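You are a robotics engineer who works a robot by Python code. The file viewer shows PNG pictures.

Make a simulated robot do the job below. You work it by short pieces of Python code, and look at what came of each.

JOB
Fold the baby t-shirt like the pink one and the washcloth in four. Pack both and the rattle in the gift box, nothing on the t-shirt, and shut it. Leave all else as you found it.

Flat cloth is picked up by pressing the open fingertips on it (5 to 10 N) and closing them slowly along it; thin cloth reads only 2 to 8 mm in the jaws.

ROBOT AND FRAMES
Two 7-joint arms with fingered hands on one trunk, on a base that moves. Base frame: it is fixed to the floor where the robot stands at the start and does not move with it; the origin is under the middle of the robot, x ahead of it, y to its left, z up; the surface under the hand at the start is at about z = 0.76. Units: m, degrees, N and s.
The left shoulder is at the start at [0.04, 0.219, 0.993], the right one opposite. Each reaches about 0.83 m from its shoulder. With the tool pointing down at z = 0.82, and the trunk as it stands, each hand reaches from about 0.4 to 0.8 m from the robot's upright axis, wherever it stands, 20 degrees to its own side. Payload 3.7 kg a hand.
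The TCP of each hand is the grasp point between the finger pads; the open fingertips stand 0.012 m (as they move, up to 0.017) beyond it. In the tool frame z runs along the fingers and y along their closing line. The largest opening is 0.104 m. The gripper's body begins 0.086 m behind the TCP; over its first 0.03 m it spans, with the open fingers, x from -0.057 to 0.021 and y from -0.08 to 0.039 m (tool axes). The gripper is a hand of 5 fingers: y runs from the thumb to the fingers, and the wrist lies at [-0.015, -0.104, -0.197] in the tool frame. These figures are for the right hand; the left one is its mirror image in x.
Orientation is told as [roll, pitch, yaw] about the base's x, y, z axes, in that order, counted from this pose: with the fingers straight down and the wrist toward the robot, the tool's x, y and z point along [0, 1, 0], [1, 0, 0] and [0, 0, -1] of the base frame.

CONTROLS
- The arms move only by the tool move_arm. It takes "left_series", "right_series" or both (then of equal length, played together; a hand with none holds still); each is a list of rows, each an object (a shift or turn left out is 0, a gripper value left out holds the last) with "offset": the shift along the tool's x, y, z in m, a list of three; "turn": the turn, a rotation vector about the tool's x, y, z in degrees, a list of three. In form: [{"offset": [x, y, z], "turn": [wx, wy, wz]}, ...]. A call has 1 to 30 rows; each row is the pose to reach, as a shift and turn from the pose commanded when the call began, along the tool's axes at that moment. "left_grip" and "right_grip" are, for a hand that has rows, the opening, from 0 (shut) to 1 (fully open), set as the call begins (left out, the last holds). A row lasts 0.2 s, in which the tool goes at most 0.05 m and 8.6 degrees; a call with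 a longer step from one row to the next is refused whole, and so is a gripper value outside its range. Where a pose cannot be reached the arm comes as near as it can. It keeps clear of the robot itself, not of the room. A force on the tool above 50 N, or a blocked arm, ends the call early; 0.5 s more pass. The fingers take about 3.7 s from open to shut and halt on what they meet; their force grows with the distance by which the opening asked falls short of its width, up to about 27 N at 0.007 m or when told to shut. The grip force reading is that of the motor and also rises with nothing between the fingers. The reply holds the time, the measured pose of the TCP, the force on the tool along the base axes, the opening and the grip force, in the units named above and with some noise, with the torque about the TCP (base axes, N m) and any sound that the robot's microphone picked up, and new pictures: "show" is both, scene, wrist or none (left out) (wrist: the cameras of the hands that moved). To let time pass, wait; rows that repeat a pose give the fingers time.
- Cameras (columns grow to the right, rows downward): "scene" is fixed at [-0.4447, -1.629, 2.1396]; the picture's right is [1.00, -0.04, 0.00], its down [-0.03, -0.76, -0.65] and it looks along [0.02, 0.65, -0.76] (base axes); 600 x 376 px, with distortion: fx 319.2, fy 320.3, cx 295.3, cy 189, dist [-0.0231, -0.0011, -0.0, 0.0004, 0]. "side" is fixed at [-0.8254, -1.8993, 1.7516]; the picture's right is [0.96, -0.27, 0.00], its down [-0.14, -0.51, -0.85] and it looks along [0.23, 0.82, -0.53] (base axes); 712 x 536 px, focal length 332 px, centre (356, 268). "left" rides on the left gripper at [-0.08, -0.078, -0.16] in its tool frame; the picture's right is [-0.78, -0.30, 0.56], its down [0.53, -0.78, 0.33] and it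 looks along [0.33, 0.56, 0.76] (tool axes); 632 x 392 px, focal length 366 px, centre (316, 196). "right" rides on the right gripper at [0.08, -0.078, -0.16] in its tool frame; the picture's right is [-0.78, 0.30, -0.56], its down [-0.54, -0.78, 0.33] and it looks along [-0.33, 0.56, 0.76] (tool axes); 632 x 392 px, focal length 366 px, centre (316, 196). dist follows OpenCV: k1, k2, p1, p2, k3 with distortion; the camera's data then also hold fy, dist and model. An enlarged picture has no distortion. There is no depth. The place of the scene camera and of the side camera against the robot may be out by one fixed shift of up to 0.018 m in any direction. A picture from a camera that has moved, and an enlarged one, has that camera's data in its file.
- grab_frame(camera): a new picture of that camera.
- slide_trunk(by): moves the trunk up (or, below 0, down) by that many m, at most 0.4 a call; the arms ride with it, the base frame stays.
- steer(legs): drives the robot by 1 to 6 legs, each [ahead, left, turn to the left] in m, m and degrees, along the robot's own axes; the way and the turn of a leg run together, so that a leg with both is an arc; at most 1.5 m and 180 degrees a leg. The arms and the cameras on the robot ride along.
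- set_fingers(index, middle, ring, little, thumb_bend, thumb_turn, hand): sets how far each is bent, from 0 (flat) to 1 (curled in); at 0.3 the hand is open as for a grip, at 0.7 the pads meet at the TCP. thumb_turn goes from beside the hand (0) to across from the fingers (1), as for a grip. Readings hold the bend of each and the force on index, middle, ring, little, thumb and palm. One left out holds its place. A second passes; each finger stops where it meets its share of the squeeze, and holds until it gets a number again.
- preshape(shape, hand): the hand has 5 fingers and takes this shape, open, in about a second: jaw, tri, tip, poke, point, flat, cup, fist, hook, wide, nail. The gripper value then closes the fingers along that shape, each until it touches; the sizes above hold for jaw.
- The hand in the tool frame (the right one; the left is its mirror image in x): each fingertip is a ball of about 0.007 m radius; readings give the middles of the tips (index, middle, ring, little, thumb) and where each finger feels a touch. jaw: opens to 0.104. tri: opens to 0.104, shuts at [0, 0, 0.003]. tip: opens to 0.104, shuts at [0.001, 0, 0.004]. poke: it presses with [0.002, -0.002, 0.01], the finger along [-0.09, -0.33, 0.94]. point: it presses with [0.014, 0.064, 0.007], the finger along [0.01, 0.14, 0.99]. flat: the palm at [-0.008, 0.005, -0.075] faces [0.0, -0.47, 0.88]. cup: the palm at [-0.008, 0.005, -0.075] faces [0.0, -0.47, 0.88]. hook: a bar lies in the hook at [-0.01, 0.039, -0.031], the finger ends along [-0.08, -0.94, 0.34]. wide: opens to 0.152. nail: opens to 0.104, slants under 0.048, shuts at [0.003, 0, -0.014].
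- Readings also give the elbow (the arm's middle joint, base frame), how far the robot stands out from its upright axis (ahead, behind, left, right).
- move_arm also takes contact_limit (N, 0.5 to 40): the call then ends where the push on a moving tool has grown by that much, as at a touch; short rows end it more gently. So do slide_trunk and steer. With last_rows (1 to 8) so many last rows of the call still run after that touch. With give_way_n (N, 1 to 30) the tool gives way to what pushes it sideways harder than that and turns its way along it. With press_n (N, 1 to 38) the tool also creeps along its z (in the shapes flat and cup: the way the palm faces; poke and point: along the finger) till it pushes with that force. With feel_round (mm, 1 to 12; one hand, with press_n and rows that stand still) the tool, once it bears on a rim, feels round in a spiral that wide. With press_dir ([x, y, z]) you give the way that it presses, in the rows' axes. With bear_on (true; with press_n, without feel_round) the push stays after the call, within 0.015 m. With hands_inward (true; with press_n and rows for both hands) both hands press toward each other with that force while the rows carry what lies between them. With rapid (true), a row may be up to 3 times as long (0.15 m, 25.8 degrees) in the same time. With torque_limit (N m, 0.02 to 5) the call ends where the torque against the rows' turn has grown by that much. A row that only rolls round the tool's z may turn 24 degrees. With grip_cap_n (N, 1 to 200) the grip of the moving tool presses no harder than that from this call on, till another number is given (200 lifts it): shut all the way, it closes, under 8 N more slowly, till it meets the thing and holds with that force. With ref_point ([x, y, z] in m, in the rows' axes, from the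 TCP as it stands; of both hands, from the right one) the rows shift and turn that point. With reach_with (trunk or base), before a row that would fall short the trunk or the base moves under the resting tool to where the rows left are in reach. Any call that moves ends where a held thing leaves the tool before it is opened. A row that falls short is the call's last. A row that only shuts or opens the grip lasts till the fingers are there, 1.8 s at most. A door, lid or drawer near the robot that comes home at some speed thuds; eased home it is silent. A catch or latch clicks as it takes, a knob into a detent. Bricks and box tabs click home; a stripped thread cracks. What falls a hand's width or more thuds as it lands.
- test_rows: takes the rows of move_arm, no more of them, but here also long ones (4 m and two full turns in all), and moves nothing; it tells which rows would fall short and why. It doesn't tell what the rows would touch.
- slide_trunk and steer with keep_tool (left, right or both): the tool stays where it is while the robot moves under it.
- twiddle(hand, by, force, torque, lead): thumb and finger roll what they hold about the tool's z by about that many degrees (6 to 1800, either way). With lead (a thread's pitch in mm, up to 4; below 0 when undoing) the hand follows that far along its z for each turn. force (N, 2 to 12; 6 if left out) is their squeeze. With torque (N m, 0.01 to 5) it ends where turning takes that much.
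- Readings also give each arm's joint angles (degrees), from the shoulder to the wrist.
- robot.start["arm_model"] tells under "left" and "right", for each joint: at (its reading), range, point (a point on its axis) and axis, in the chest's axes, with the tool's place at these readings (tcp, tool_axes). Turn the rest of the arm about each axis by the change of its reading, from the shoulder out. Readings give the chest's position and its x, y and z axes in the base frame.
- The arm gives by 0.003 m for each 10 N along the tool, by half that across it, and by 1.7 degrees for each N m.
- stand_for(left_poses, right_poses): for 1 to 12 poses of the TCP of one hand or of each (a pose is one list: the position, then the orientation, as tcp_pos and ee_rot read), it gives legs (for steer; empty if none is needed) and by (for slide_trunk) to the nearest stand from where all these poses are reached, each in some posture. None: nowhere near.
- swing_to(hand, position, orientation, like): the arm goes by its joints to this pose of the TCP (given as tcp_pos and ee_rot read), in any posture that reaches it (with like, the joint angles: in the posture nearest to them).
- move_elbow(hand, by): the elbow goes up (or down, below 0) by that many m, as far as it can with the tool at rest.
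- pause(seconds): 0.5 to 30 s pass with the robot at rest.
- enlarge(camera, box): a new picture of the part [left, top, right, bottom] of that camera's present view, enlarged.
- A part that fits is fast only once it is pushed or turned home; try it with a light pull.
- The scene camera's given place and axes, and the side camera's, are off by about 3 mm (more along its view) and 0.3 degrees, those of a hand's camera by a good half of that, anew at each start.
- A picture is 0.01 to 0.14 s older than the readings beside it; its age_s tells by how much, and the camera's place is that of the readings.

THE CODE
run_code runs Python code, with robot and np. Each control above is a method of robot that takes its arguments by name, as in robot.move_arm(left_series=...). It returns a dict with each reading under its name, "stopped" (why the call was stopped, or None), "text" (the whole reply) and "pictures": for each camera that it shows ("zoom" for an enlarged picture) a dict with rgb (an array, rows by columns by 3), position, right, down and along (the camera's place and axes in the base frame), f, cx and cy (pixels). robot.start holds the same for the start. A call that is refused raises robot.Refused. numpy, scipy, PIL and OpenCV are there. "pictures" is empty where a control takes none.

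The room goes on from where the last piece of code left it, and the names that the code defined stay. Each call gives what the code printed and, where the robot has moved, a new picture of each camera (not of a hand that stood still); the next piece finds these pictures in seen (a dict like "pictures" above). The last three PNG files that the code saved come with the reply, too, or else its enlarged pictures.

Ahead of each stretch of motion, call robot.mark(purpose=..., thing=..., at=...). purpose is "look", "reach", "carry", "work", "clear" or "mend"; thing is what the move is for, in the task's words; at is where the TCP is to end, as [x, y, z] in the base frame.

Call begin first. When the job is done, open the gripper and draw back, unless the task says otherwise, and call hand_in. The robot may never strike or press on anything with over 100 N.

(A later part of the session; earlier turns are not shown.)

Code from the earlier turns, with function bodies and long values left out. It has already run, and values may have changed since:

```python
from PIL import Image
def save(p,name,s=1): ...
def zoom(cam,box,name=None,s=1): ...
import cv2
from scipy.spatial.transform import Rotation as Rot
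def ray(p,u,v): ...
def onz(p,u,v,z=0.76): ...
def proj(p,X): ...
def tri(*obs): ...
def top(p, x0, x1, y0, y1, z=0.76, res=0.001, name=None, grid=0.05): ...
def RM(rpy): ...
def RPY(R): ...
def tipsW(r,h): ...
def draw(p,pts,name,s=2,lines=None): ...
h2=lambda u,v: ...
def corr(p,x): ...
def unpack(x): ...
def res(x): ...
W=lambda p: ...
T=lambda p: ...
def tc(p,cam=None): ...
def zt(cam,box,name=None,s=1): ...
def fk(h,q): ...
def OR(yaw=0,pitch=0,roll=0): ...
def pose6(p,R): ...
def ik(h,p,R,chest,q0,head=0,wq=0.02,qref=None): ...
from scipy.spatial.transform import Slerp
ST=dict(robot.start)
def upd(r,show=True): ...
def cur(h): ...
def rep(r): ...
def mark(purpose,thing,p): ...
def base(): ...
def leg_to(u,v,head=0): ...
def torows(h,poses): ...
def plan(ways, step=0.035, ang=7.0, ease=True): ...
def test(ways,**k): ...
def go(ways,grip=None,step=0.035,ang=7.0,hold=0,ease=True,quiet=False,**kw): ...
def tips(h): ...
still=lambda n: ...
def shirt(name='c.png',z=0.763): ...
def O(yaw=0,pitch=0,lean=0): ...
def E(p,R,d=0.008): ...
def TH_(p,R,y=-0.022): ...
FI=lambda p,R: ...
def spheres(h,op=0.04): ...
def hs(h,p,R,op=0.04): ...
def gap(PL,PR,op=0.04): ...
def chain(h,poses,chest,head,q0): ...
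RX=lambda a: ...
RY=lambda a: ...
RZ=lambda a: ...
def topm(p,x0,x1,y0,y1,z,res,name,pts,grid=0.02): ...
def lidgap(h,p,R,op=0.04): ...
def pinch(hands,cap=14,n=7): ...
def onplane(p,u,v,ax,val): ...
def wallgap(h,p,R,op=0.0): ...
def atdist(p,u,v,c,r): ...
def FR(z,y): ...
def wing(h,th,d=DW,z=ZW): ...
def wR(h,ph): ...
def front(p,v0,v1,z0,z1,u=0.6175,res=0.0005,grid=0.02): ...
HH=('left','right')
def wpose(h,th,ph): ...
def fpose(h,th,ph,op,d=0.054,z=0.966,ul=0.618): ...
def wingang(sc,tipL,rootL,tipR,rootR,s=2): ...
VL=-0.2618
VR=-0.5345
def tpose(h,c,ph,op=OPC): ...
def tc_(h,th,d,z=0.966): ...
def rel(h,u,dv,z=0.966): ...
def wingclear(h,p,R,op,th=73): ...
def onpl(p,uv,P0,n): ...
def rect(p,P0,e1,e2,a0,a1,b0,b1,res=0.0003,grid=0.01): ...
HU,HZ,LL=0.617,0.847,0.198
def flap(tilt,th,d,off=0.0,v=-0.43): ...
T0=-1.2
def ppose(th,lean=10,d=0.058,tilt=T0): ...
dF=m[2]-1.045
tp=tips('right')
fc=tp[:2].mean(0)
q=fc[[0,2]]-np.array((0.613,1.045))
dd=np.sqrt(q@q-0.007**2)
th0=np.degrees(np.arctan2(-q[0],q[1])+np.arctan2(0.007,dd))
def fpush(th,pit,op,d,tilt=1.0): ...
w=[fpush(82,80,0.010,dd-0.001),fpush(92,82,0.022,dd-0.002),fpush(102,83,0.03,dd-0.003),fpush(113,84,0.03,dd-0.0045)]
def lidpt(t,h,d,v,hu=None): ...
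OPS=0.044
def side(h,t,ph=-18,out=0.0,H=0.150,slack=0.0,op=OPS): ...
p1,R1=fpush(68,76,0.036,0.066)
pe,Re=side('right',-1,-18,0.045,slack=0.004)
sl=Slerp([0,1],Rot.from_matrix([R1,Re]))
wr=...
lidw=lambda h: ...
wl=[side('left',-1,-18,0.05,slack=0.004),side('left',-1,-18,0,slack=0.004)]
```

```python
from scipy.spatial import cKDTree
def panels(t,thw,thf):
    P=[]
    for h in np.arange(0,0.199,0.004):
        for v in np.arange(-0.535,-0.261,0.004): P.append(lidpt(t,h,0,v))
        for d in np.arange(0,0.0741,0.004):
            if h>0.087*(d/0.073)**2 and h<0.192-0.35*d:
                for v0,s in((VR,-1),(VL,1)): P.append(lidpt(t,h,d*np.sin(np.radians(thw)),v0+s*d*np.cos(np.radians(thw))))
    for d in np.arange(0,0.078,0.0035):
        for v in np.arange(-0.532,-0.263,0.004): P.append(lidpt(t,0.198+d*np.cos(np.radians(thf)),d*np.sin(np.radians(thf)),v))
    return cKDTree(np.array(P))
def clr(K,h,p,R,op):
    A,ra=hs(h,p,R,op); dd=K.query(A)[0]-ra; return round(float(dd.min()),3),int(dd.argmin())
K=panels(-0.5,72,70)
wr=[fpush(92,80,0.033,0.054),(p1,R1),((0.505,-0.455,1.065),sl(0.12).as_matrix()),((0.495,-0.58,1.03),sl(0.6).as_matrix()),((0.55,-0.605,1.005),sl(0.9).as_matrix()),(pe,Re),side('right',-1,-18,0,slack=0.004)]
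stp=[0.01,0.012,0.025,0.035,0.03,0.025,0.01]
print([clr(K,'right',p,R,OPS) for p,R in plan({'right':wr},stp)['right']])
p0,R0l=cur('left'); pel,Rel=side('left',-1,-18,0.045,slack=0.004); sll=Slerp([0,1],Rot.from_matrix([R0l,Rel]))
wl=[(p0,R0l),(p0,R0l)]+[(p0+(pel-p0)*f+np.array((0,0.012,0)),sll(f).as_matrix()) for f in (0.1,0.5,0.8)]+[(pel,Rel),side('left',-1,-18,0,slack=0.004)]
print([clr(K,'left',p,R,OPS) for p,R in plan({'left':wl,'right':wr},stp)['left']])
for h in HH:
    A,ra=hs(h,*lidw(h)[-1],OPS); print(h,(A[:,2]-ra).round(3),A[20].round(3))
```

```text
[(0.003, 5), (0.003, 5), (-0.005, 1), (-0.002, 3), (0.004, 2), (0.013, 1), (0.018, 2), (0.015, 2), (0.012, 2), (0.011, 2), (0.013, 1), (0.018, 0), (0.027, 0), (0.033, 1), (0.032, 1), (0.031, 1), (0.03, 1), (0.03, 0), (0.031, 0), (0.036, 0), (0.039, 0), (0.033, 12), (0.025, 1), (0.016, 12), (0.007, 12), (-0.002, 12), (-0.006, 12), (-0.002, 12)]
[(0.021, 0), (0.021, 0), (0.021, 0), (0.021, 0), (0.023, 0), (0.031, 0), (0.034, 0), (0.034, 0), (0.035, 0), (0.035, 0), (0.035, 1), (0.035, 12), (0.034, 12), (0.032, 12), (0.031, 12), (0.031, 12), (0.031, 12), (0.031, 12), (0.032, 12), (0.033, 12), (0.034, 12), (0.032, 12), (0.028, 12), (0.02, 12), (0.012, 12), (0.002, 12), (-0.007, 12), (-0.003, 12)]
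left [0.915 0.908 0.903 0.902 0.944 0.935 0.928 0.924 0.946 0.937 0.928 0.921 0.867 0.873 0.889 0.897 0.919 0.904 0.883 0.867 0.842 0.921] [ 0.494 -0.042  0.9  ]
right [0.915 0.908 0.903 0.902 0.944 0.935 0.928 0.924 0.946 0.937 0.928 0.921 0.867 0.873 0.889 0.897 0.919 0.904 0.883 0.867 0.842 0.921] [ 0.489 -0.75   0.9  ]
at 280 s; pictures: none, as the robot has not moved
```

```python
mark('reach','gift box lid',wr[-1][0])
r=go({'left':wl,'right':wr},grip=OPS/0.104,step=stp)
sc=zt('scene',[385,140,505,235],'a.png',2); sd=zt('side',[470,195,545,290],'b.png')
print(tips('left'),tips('right'))
```

```text
t 286.6 stopped: None
  left [ 0.6062 -0.2602  0.9974] rpy [-90.5   1.2 -18.1] F [ 0.4 -0.   0. ] open 0.0429 gf 0.2 ff [0.1, 0.1, 0.1, 0.0, 0.9, 0.0] 
     q [ 46.  26. -21.  48. 122. -74.   2.] elb [ 0.272 -0.071  1.002]
  right [ 0.6049 -0.5367  0.9966] rpy [90.2  1.1 17.6] F [-0.8 -2.  -0.6] open 0.045 gf 0.0 ff [0.1, 0.0, 0.0, 0.0, 1.2, 0.0] 
     q [ 54.  35. -57.  55. -25.  57. 171.] elb [ 0.275 -0.807  1.033]
  > left_touch: [-, -, -, -, [-0.0014, -0.0312, 0.0115]]
  > right_touch: [-, -, -, -, [0.0013, -0.0316, 0.0111]]
  > left joints allow a turn about the tool's z of: [30.0, -80.0]
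  > right joints allow a turn about the tool's z of: [0.0, -30.0]
[[ 0.6322 -0.2737  1.0058]
 [ 0.6329 -0.2727  0.9887]
 [ 0.6155 -0.2054  0.9726]
 [ 0.616  -0.1986  0.9602]
 [ 0.5766 -0.254   0.9978]] [[ 0.6317 -0.5239  1.004 ]
 [ 0.6317 -0.5239  0.9863]
 [ 0.6141 -0.5912  0.9708]
 [ 0.6156 -0.5978  0.961 ]
 [ 0.5757 -0.5433  0.9973]]
at 287 s; pictures: scene, right, left, side, a.png, b.png
```

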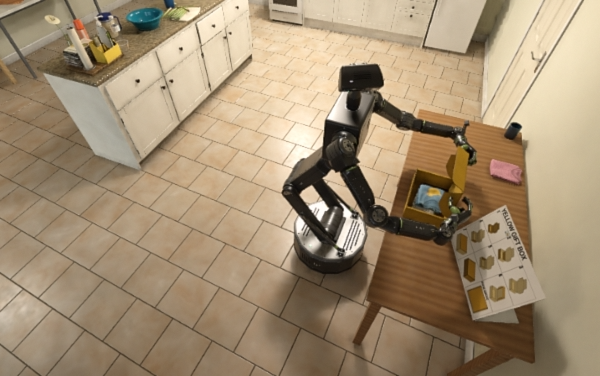

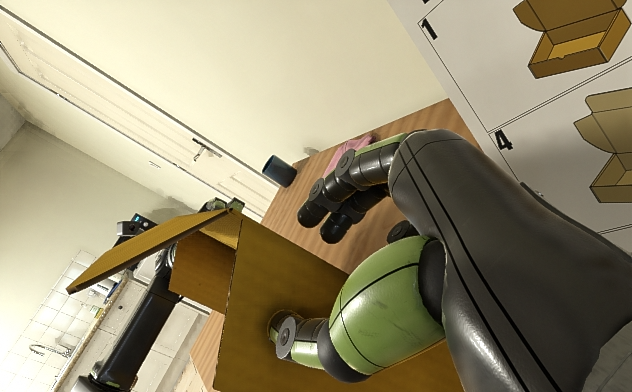

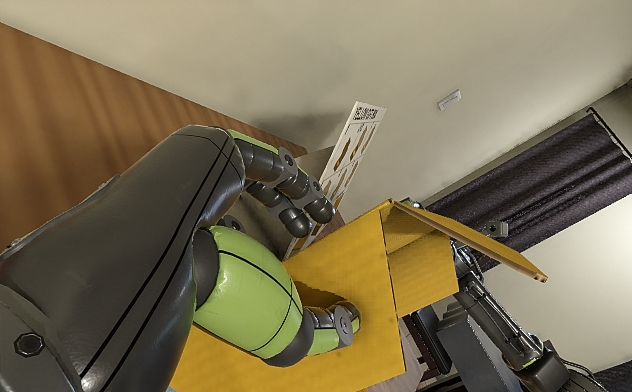

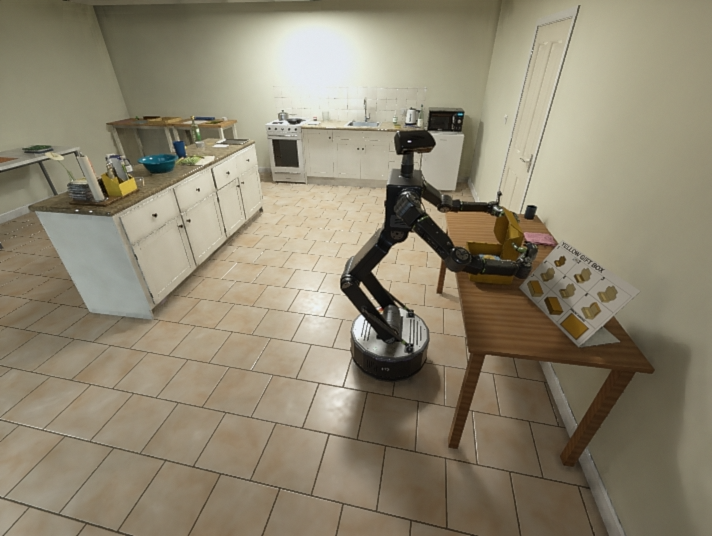

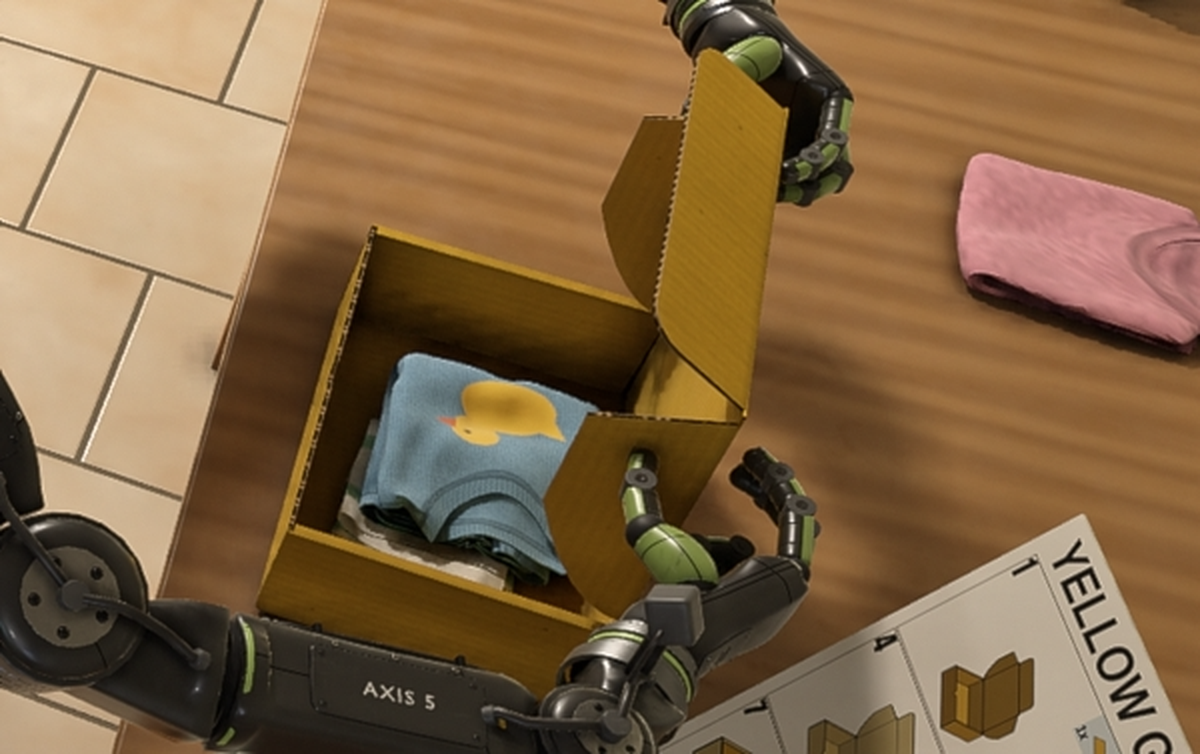

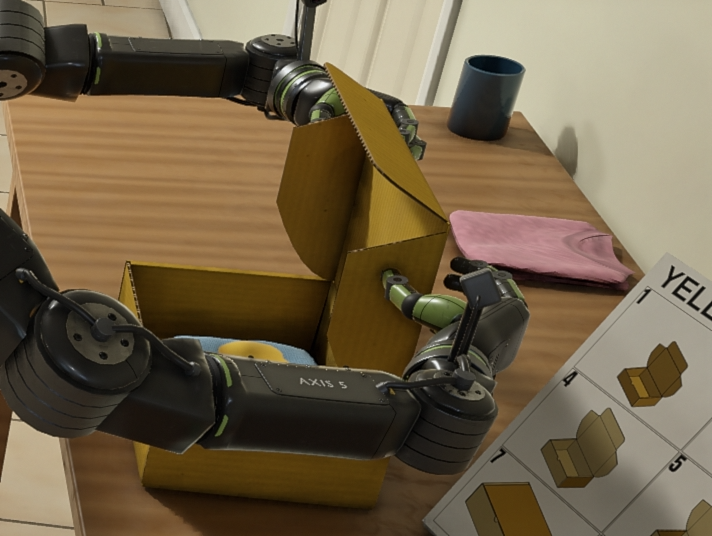

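```python
pl=tc(seen['left']); pr=tc(seen['right'])
for t_,r_,sg in((tri((pl,405,372),(sc,*h2(645,117))),(np.array((0.613,-0.2612,1.038)),),1),(tri((pr,214,389),(sc,*h2(587,416))),tri((pr,241,219),(sc,*h2(739,424))),-1)):
    d=t_[0]-r_[0]; print(t_,r_,np.degrees(np.arctan2(-d[0],sg*d[1])))
print('Lroot',onz(pl,380,211,1.038))
def overlay(p,segs,name,s=2):
    im=np.array(Image.fromarray(p['rgb']).resize((p['rgb'].shape[1]*s,p['rgb'].shape[0]*s),Image.BICUBIC))
    for (A,B),col in segs:
        uv=(proj(p,np.array([A,B]))+0.5)*s-0.5; cv2.line(im,tuple(np.round(uv[0]).astype(int)),tuple(np.round(uv[1]).astype(int)),col,1,cv2.LINE_AA)
    Image.fromarray(im).save(name)
def fl(t,th,d,v): return lidpt(t,0.198+d*np.cos(np.radians(th)),d*np.sin(np.radians(th)),v)
segs=[((lidpt(1,0.198,0,-0.262),lidpt(1,0.198,0,-0.535)),(255,0,0))]+[((fl(1,th,0.077,-0.283),fl(1,th,0.077,-0.513)),c) for th,c in((50,(0,0,255)),(60,(0,255,255)),(70,(255,0,255)))]
overlay(sc,segs,'a.png'); overlay(sd,segs,'b.png')
ways={h:[side(h,t,-18-12*t/65,out=-0.002) for t in (6,12,20,28,36,44,52,58,64)] for h in HH}
print(test(ways,step=0.012))
```

```text
(array([ 0.5439, -0.2616,  1.0118]), [0.0, 0.0]) (array([ 0.613 , -0.2612,  1.038 ]),) 90.31040265306429
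(array([ 0.5369, -0.5366,  1.0106]), [0.001, 0.001]) (array([ 0.6103, -0.5354,  1.0375]), [0.0012, 0.0012]) 89.04045266898115
Lroot [ 0.6153 -0.2645  1.038 ]
16 rows: ['every row is in reach']
True
at 287 s; pictures: scene, side, a.png, b.png
```

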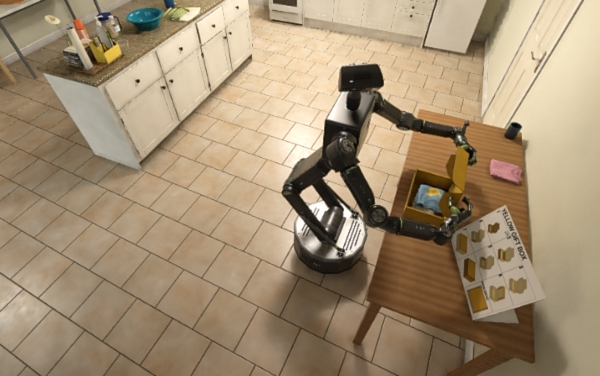

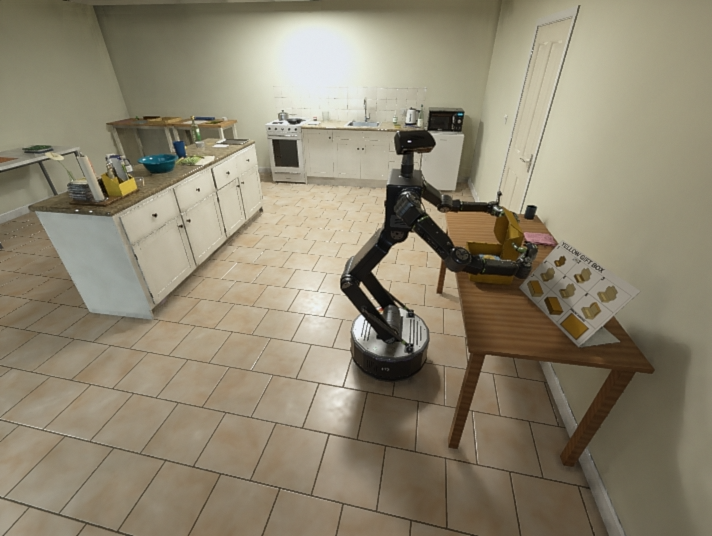

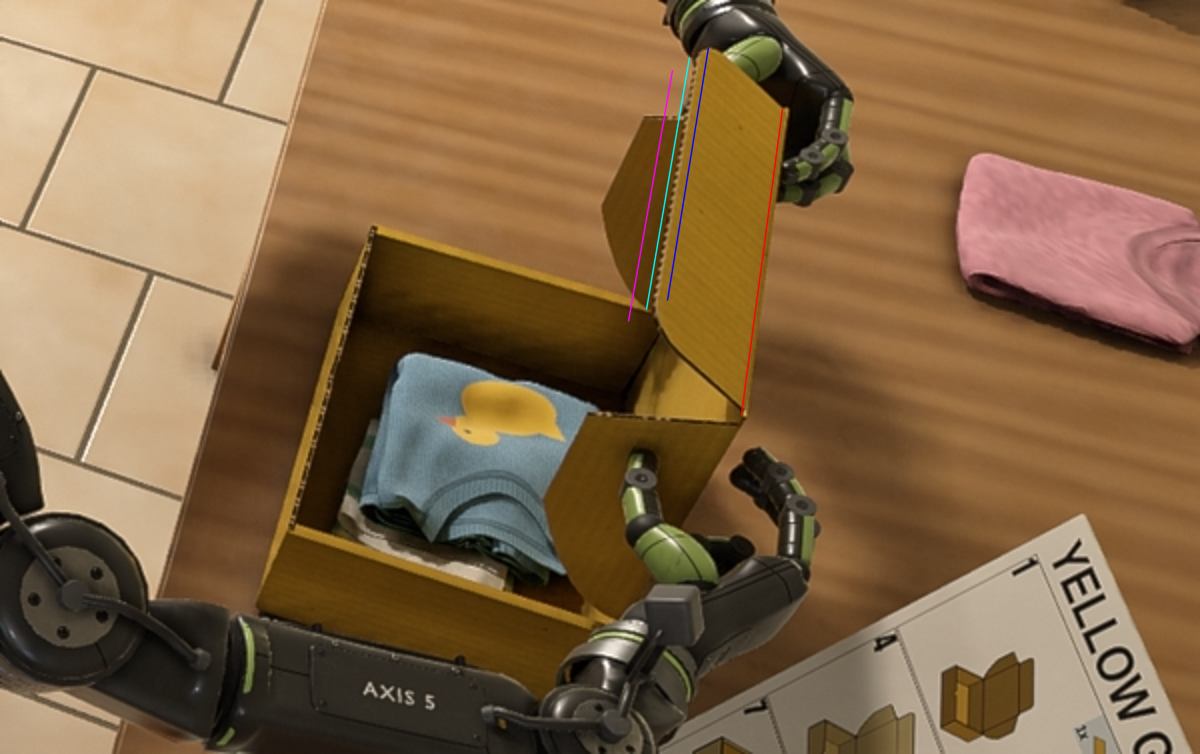

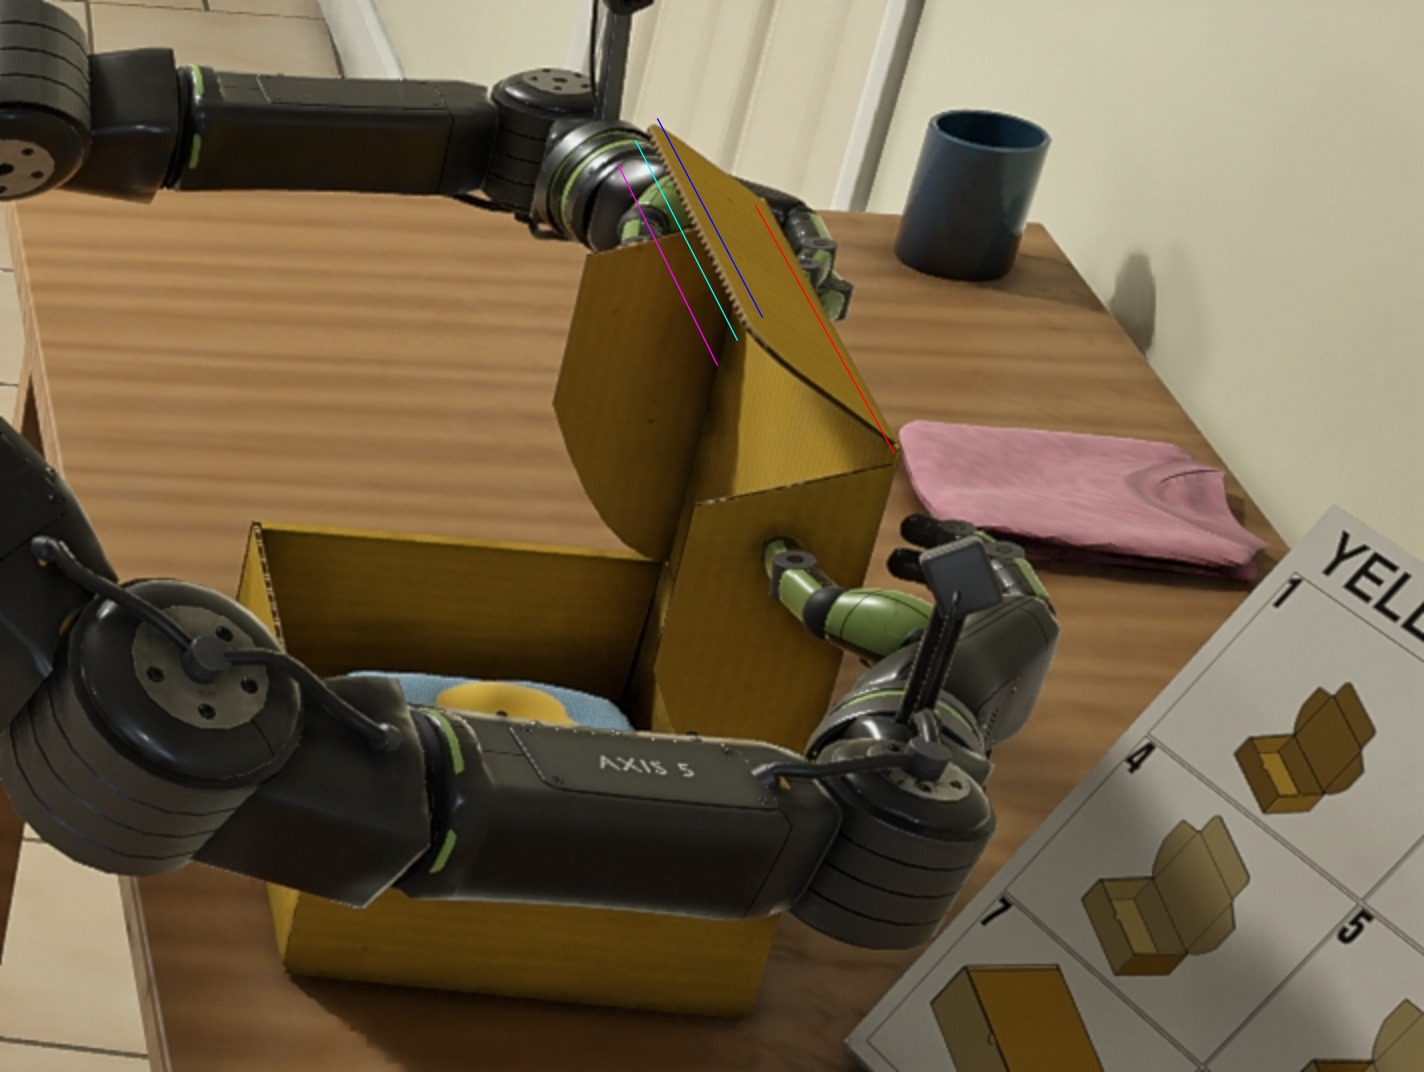

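```python
mark('work','gift box lid',side('left',63,-30)[0])
ways={h:[side(h,t,-18-12*t/65,out=-0.002,slack=0.003*(1-t/65)) for t in (5,12,20,27,33)] for h in HH}
r=go(ways,step=0.012)
sc=zt('scene',[385,140,505,235],'c.png',2)
F=T(ST['left_ft_force'])+T(ST['right_ft_force']); print(F)
if not r['stopped'] and np.linalg.norm(F)<4.5:
    ways={h:[side(h,t,-18-12*t/65,out=-0.002,slack=0.003*(1-t/65)) for t in (40,48,56,63)] for h in HH}
    r=go(ways,step=0.012)
    sc=zt('scene',[385,140,505,235],'a.png',2); sd=zt('side',[455,215,535,295],'b.png')
```

```text
t 288.9 stopped: None
  left [ 0.5227 -0.2627  0.9649] rpy [-75.1 -29.7 -28. ] F [1.  1.4 0.8] open 0.0459 gf 1.1 ff [1.2, 0.1, 0.0, 0.1, 0.7, 0.0] 
     q [ 33.  27. -14.  61. 127. -81. -32.] elb [ 0.225 -0.059  0.955]
  right [ 0.5192 -0.5282  0.9657] rpy [ 75.2 -30.   28.1] F [ 0.2 -0.8  0.7] open 0.0445 gf 0.0 ff [1.0, 0.0, 0.0, 0.0, 1.3, 0.0] 
     q [ 41.  38. -47.  67. -25.  63. 136.] elb [ 0.232 -0.825  0.997]
  > left_touch: [[-0.0095, 0.0233, 0.0061], -, -, -, [0.0001, -0.0278, 0.0087]]
  > right_touch: [[0.0097, 0.0247, 0.0062], -, -, -, [-0.0004, -0.0282, 0.0089]]
  > left joints allow a turn about the tool's z of: [30.0, -160.0]
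  > right joints allow a turn about the tool's z of: [30.0, -40.0]
[1.2688 0.5917 1.5   ]
t 290.9 stopped: None
  left [ 0.4789 -0.2697  0.9032] rpy [-45.4 -50.9 -51.8] F [-0.3  1.8  1. ] open 0.0411 gf 1.0 ff [0.0, 0.2, 0.1, 0.0, 1.3, 0.0] 
     q [ 28.  25. -10.  61. 123. -90. -66.] elb [ 0.202 -0.071  0.935]
  right [ 0.4727 -0.5249  0.9012] rpy [ 46.  -50.6  51. ] F [ 0.3 -2.6  2.3] open 0.0428 gf 0.0 ff [1.7, 0.1, 0.0, 0.1, 0.8, 0.0] 
     q [ 33.  36. -43.  68. -31.  71. 103.] elb [ 0.205 -0.818  0.97 ]
  > left_touch: [-, -, -, -, [0.0006, -0.0245, 0.008]]
  > right_touch: [[0.0087, 0.0239, 0.0066], -, -, -, [0.0001, -0.0261, 0.0085]]
  > left joints allow a turn about the tool's z of: [30.0, -230.0]
  > right joints allow a turn about the tool's z of: [60.0, -50.0]
at 291 s; pictures: scene, right, left, side, c.png, a.png, b.png
```

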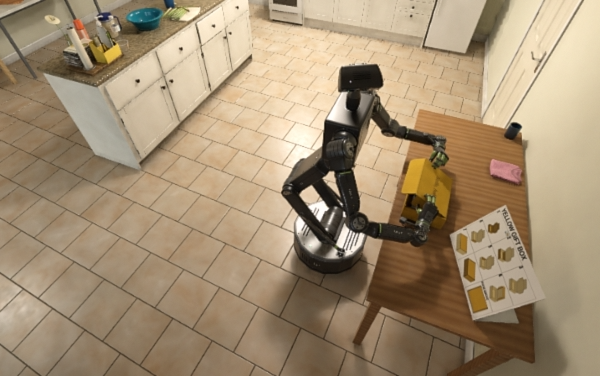

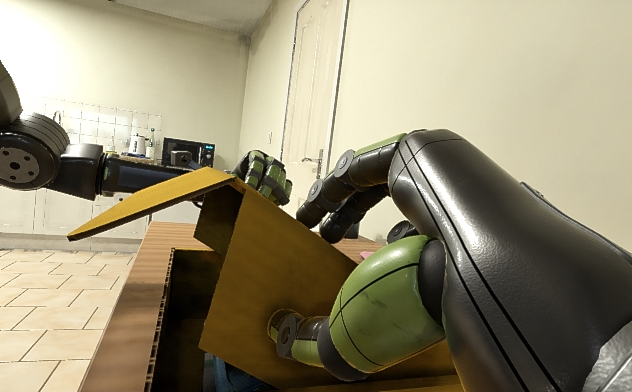

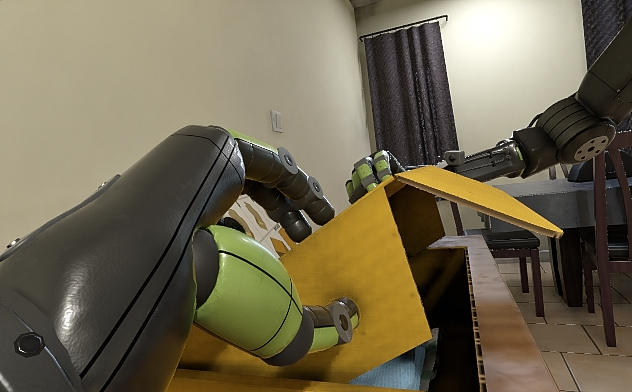

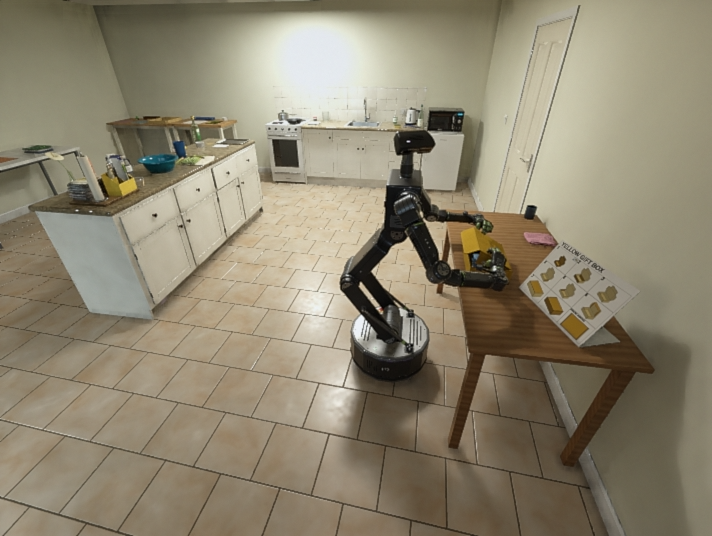

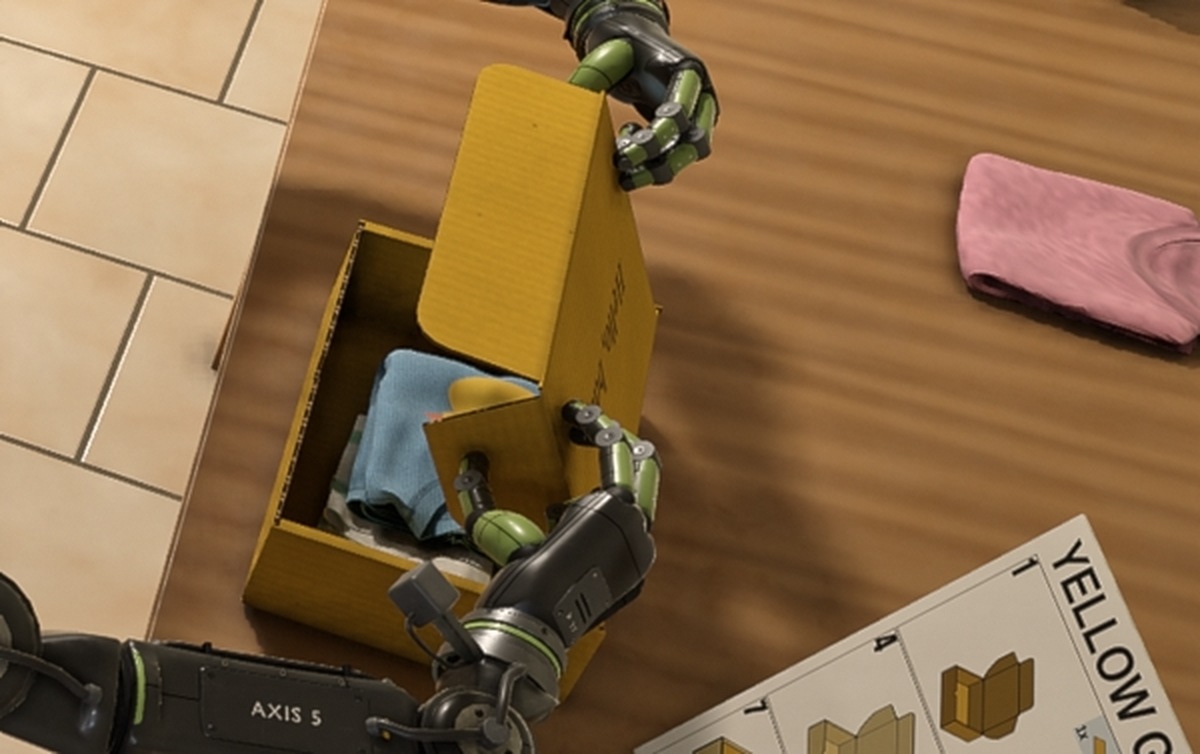

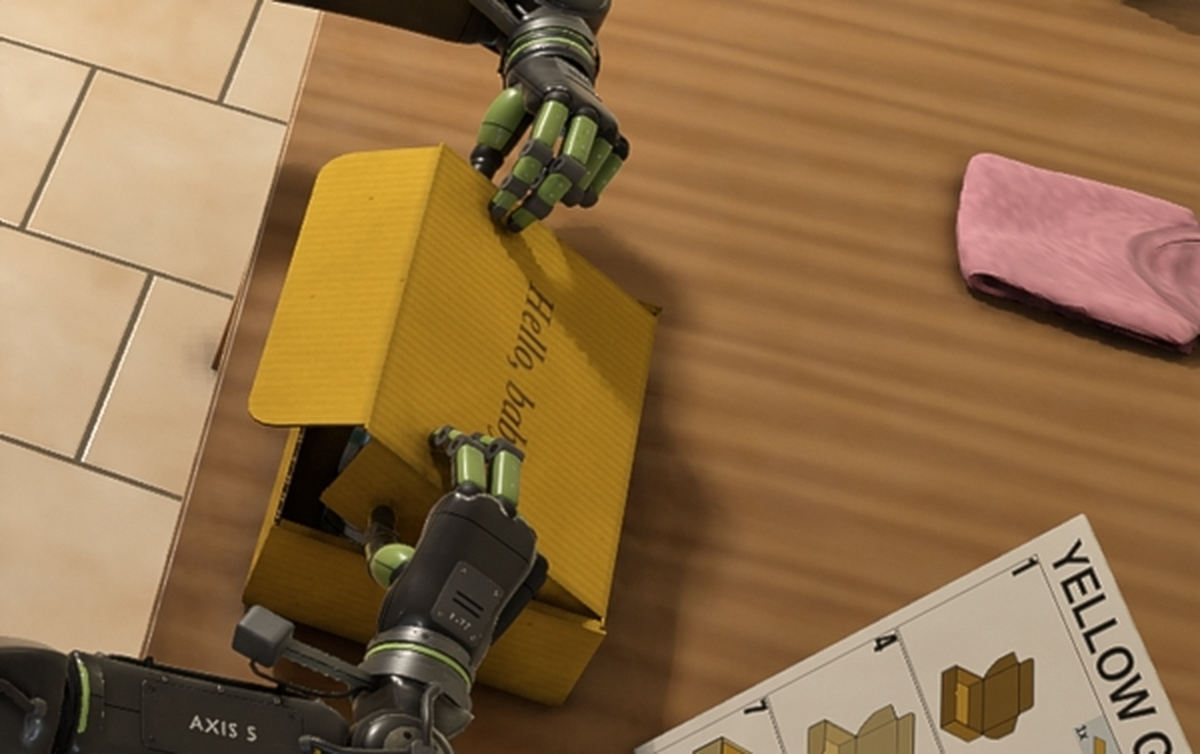

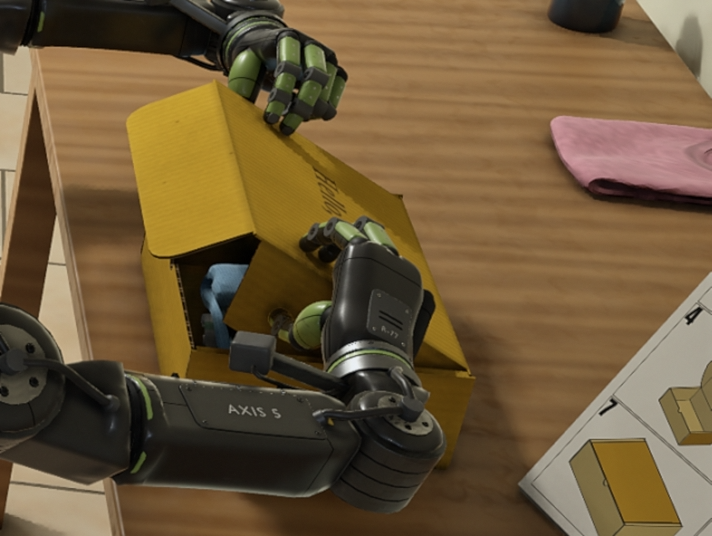

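```python
pl=tc(seen['left']); pr=tc(seen['right'])
print('FL corner',tri((pr,174,249),(sd,141,254)))
print('FR corner',tri((pl,467,249),(sc,*h2(279,521))))
for p,uv in((pr,(174,249)),(pr,(160,322)),(pr,(147,390)),(pl,(467,249)),(pl,(475,320)),(pl,(483,390))): print(onz(p,*uv,0.847))
for nm,uv in (('FR',(274,527)),('BR',(606,631)),('BL',(662,308))): print(nm,onz(sc,*h2(*uv),0.847))
print('crease R',tri((pr,236,179),(sc,*h2(367,429))),'crease L',tri((pl,396,177),(sc,*h2(444,145))))
print('flap tip R',tri((pr,69,238),(sc,*h2(249,405))),'L',tri((pl,561,234),(sc,*h2(318,175))))
za=zt('right',[40,140,300,392],'a.png',2); zb=zt('left',[340,140,600,392],'b.png',2)
```

```text
FL corner (array([ 0.3906, -0.4064,  0.8661]), [0.0198, 0.0198])
FR corner (array([ 0.4029, -0.5379,  0.8439]), [0.0, 0.0])
[ 0.4081 -0.2778  0.847 ]
[ 0.4031 -0.4709  0.847 ]
[ 0.4013 -0.5405  0.847 ]
[ 0.4032 -0.5249  0.847 ]
[ 0.4068 -0.334   0.847 ]
[ 0.4082 -0.2597  0.847 ]
FR [ 0.4006 -0.5468  0.847 ]
BR [ 0.606  -0.5485  0.847 ]
BL [ 0.6126 -0.2517  0.847 ]
crease R (array([ 0.4305, -0.5286,  0.9401]), [0.0001, 0.0001]) crease L (array([ 0.436 , -0.2598,  0.9446]), [0.0011, 0.0011])
flap tip R (array([ 0.3611, -0.5037,  0.9034]), [0.0012, 0.0012]) L (array([ 0.3671, -0.2826,  0.9095]), [0.0012, 0.0012])
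at 291 s; pictures: a.png, b.png
```

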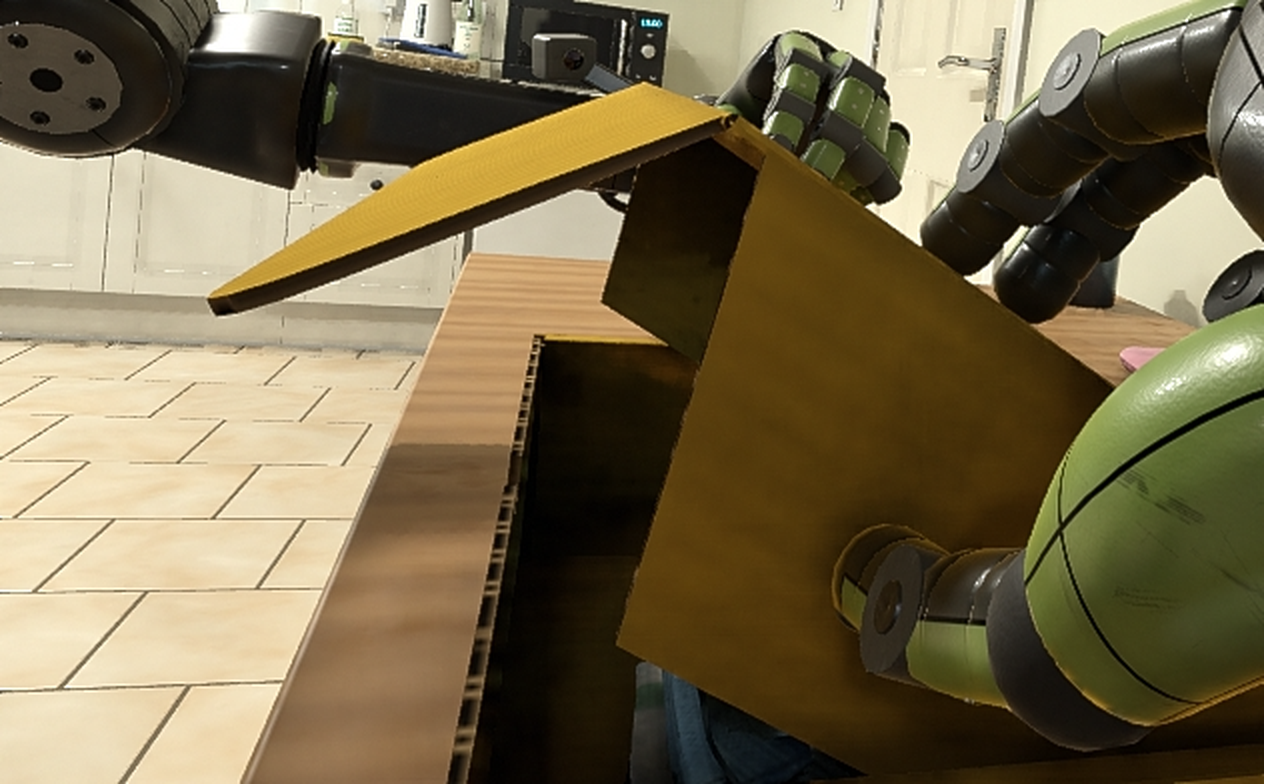

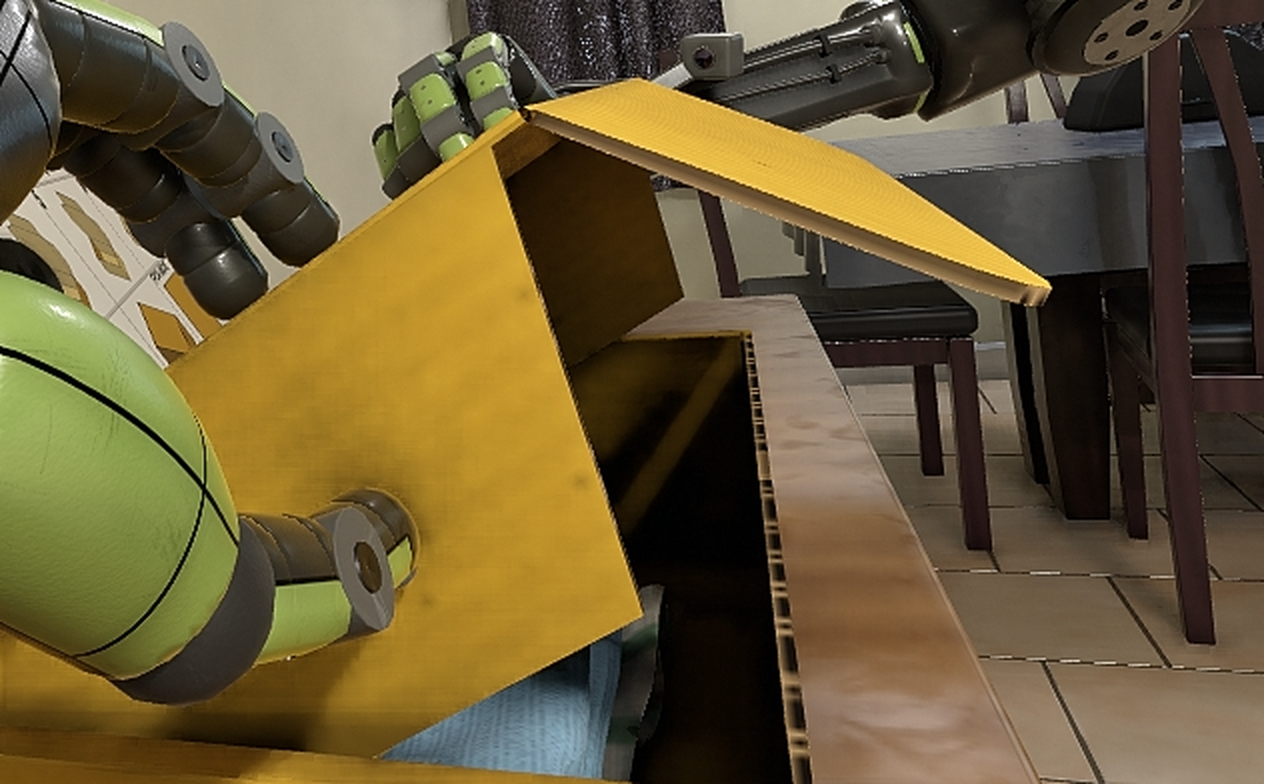

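```python
BX={'u':0.6075,'v':-0.3995,'yaw':-1.4}   # hinge centre
def B(x,y,z): return np.array((BX['u'],BX['v'],HZ))+RZ(BX['yaw'])@np.array((x,y,z))
def lidp(t,h,d,y=0.0):
    a=np.radians(t); return B(-h*np.sin(a)-d*np.cos(a),y,h*np.cos(a)-d*np.sin(a))
LL=0.1987
def flp(t,th,d,off=0.0,y=0.0):
    b=np.radians(th); return lidp(t,LL+d*np.cos(b)+off*np.sin(b),d*np.sin(b)-off*np.cos(b),y)
def panels2(t,thf):
    P=[]
    for h in np.arange(0,0.199,0.004):
        for y in np.arange(-0.136,0.137,0.004): P.append(lidp(t,h,0,y))
        for d in np.arange(0,0.0741,0.004):
            if h>0.087*(d/0.073)**2 and h<0.192-0.35*d: P+= [lidp(t,h,d,0.137),lidp(t,h,d,-0.137)]
        for y in (0.141,0.15,-0.141,-0.15): P.append(B(-h,y,0))
    for y in np.arange(-0.134,0.135,0.004):
        for d in np.arange(0,0.078,0.0035): P.append(flp(t,thf,d,0,y))
        for z in np.arange(-0.084,0.001,0.004): P.append(B(-0.2025,y,z))
    return cKDTree(np.array(P))
def tuck(t,th,d=0.055,H=0.160,lift=0.0):
    cth=flp(t,th,d,0.0095); cf=lidp(t,H,-0.009); y=cf-cth; D=np.linalg.norm(y); y/=D
    R=FR(np.cross(RZ(BX['yaw'])@np.array((0,1,0)),y),y)
    return ((cth+cf)/2-R@np.array((0,0,0.0038+lift)),R),D-0.014
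for t,th in((61.4,56),(62,68),(62.5,80),(63,93),(63.5,106),(67,106),(71,104)):
    (p,R),op=tuck(t,th); print(t,th,p.round(4),RPY(R).round(1),round(op,4))
K=panels2(61.4,56)
p0,R0r=cur('right'); (pa,Ra),op0=tuck(61.4,56,lift=0.035); sl=Slerp([0,1],Rot.from_matrix([R0r,Ra]))
wr=[(p0+np.array((0.002,-0.02,0.025)),sl(0.08).as_matrix()),((0.465,-0.535,0.985),sl(0.4).as_matrix()),((0.437,-0.45,0.995),sl(0.8).as_matrix()),(pa,Ra)]
print([clr(K,'right',p,R,0.05) for p,R in plan({'right':wr},0.025)['right']])
print(test({'right':wr+[tuck(t,th)[0] for t,th in((61.4,56),(62.5,80),(63.5,106),(71,104),(90,90))]},step=0.025))
```

```text
61.4 56 [ 0.4254 -0.395   0.9322] [ 0.  -3.9 -1.4] 0.0777
62 68 [ 0.4264 -0.3951  0.9249] [ -0.  -11.6  -1.4] 0.0745
62.5 80 [ 0.4288 -0.3951  0.9185] [ -0.  -19.4  -1.4] 0.0703
63 93 [ 0.4325 -0.3952  0.9126] [ -0.  -27.9  -1.4] 0.0648
63.5 106 [ 0.4371 -0.3953  0.9079] [  0.  -36.6  -1.4] 0.0583
67 106 [ 0.4337 -0.3953  0.8974] [ -0.  -40.1  -1.4] 0.0583
71 104 [ 0.4297 -0.3952  0.8855] [ -0.  -42.8  -1.4] 0.0593
[(0.008, 12), (0.017, 12), (0.016, 12), (0.017, 12), (0.021, 12), (0.024, 12), (0.024, 12), (0.025, 12), (0.03, 12), (0.034, 12), (0.039, 12), (0.043, 12), (0.04, 12), (0.03, 1), (0.023, 1)]
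25 rows: ['right hand would fall short: row 23, 24, 25 (row 23: joint 3, 6 at its end (1 is at the shoulder); short by 0.006 m and 1.0 degrees; another posture of the arm reaches the last pose; with reach_with the robot looks for a place from which the rows are in reach)']
False
at 291 s; pictures: scene, side
```

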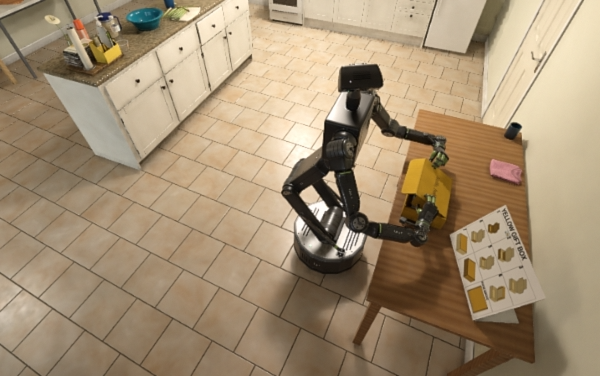

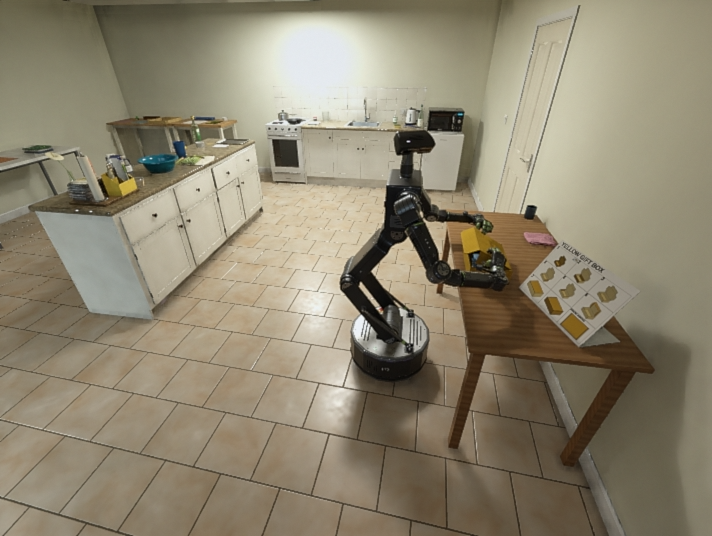

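```python
p0l,R0l=cur('left'); sll=Slerp([0,1],Rot.from_matrix([R0l,Ra]))
wl=[(p0l+np.array((0.002,0.02,0.025)),sll(0.08).as_matrix()),((0.468,-0.258,0.985),sll(0.4).as_matrix()),((0.439,-0.34,0.995),sll(0.8).as_matrix()),(pa,Ra)]
print([clr(K,'left',p,R,0.05) for p,R in plan({'left':wl},0.025)['left']])
tk=[tuck(t,th)[0] for t,th in((61.4,56),(62.5,80),(63.5,106),(71,104))]
print(test({'left':wl+tk+[tuck(90,90)[0]]},step=0.025))
print(test({'left':wl+tk+[((0.42,-0.395,0.85),O(-1.4,-20))]},step=0.025))
print(test({'right':wr+tk+[((0.42,-0.395,0.85),O(-1.4,-20))]},step=0.025))
print([gap(x,cur('right'),0.07) for x in wl+tk])
```

```text
[(0.005, 12), (0.015, 12), (0.014, 12), (0.015, 12), (0.019, 12), (0.022, 12), (0.023, 12), (0.025, 12), (0.03, 12), (0.035, 12), (0.039, 12), (0.043, 12), (0.04, 12), (0.03, 1), (0.023, 1)]
24 rows: ['every row is in reach']
True
25 rows: ['every row is in reach']
True
25 rows: ['every row is in reach']
True
[(np.float64(0.211), 0, 0), (np.float64(0.211), 0, 0), (np.float64(0.142), 0, 0), (np.float64(0.089), 0, 0), (np.float64(0.08), 4, 0), (np.float64(0.081), 4, 0), (np.float64(0.082), 4, 0), (np.float64(0.082), 4, 0)]
at 291 s; pictures: scene, side
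```

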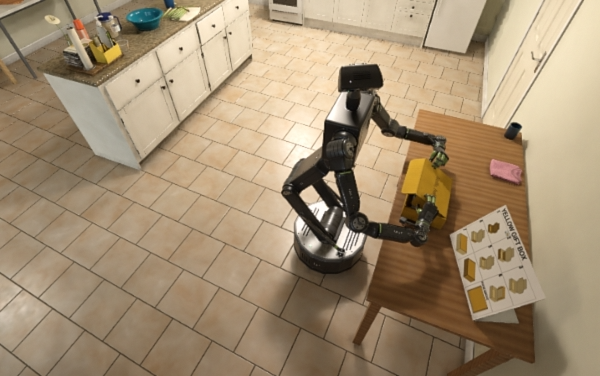

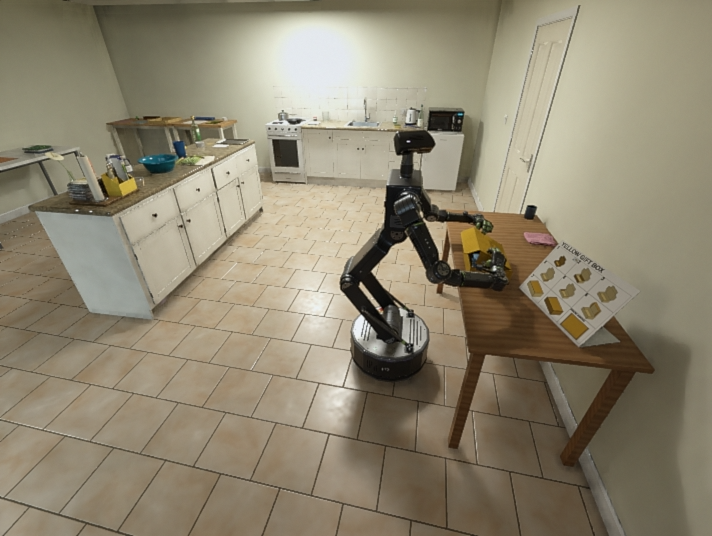

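```python
(pb,Rb),op0=tuck(61.4,56)
mark('reach','gift box lid flap',pb)
r=go({'left':wl},grip=0.9,step=0.028,quiet=True)
upd(robot.preshape(shape='jaw',hand='left'),False)
print(ST['left_opening'],tips('left'))
r=go({'left':[(pb,Rb)]},grip=op0/0.104,step=0.008,grip_cap_n=15)
print(tips('left'), flp(61.4,56,0.055,0.0095), lidp(61.4,0.16,-0.009))
sc=zt('scene',[385,140,505,235],'a.png',2); za=zt('right',[40,140,300,392],'b.png',2)
```

```text
0.1014 [[ 0.4805 -0.4008  0.9676]
 [ 0.4824 -0.3844  0.9664]
 [ 0.4754 -0.3669  0.9678]
 [ 0.4722 -0.3509  0.9854]
 [ 0.3652 -0.3917  0.9616]]
t 297.6 stopped: None
  left [ 0.4266 -0.3939  0.9321] rpy [-0.1 -4.1 -1.4] F [ 0.7 -0.8  0.6] open 0.0763 gf 0.1 ff [0.0, 0.1, 0.0, 0.1, 0.1, 0.0] 
     q [  51.   20.  -65.  126.   18. -110.   71.] elb [ 0.291 -0.11   1.   ]
  right [ 0.4728 -0.5253  0.9014] rpy [ 46.2 -50.7  50.7] F [ 0.  -1.4  0.5] open 0.0442 gf 0.1 ff [1.1, 0.1, 0.0, 0.0, 0.6, 0.0] 
     q [ 33.  36. -43.  68. -31.  71. 103.] elb [ 0.209 -0.817  0.972]
  > right_touch: [[0.0094, 0.0246, 0.0073], -, -, -, [0.0, -0.0267, 0.0087]]
  > left joints allow a turn about the tool's z of: [250.0, -10.0]
[[ 0.4727 -0.4009  0.931 ]
 [ 0.4731 -0.3833  0.9319]
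 [ 0.4744 -0.3679  0.9352]
 [ 0.4738 -0.3516  0.9507]
 [ 0.3796 -0.3924  0.9255]] [ 0.3799 -0.3939  0.9252] [ 0.4714 -0.3962  0.9315]
at 298 s; pictures: scene, left, side, a.png, b.png
```

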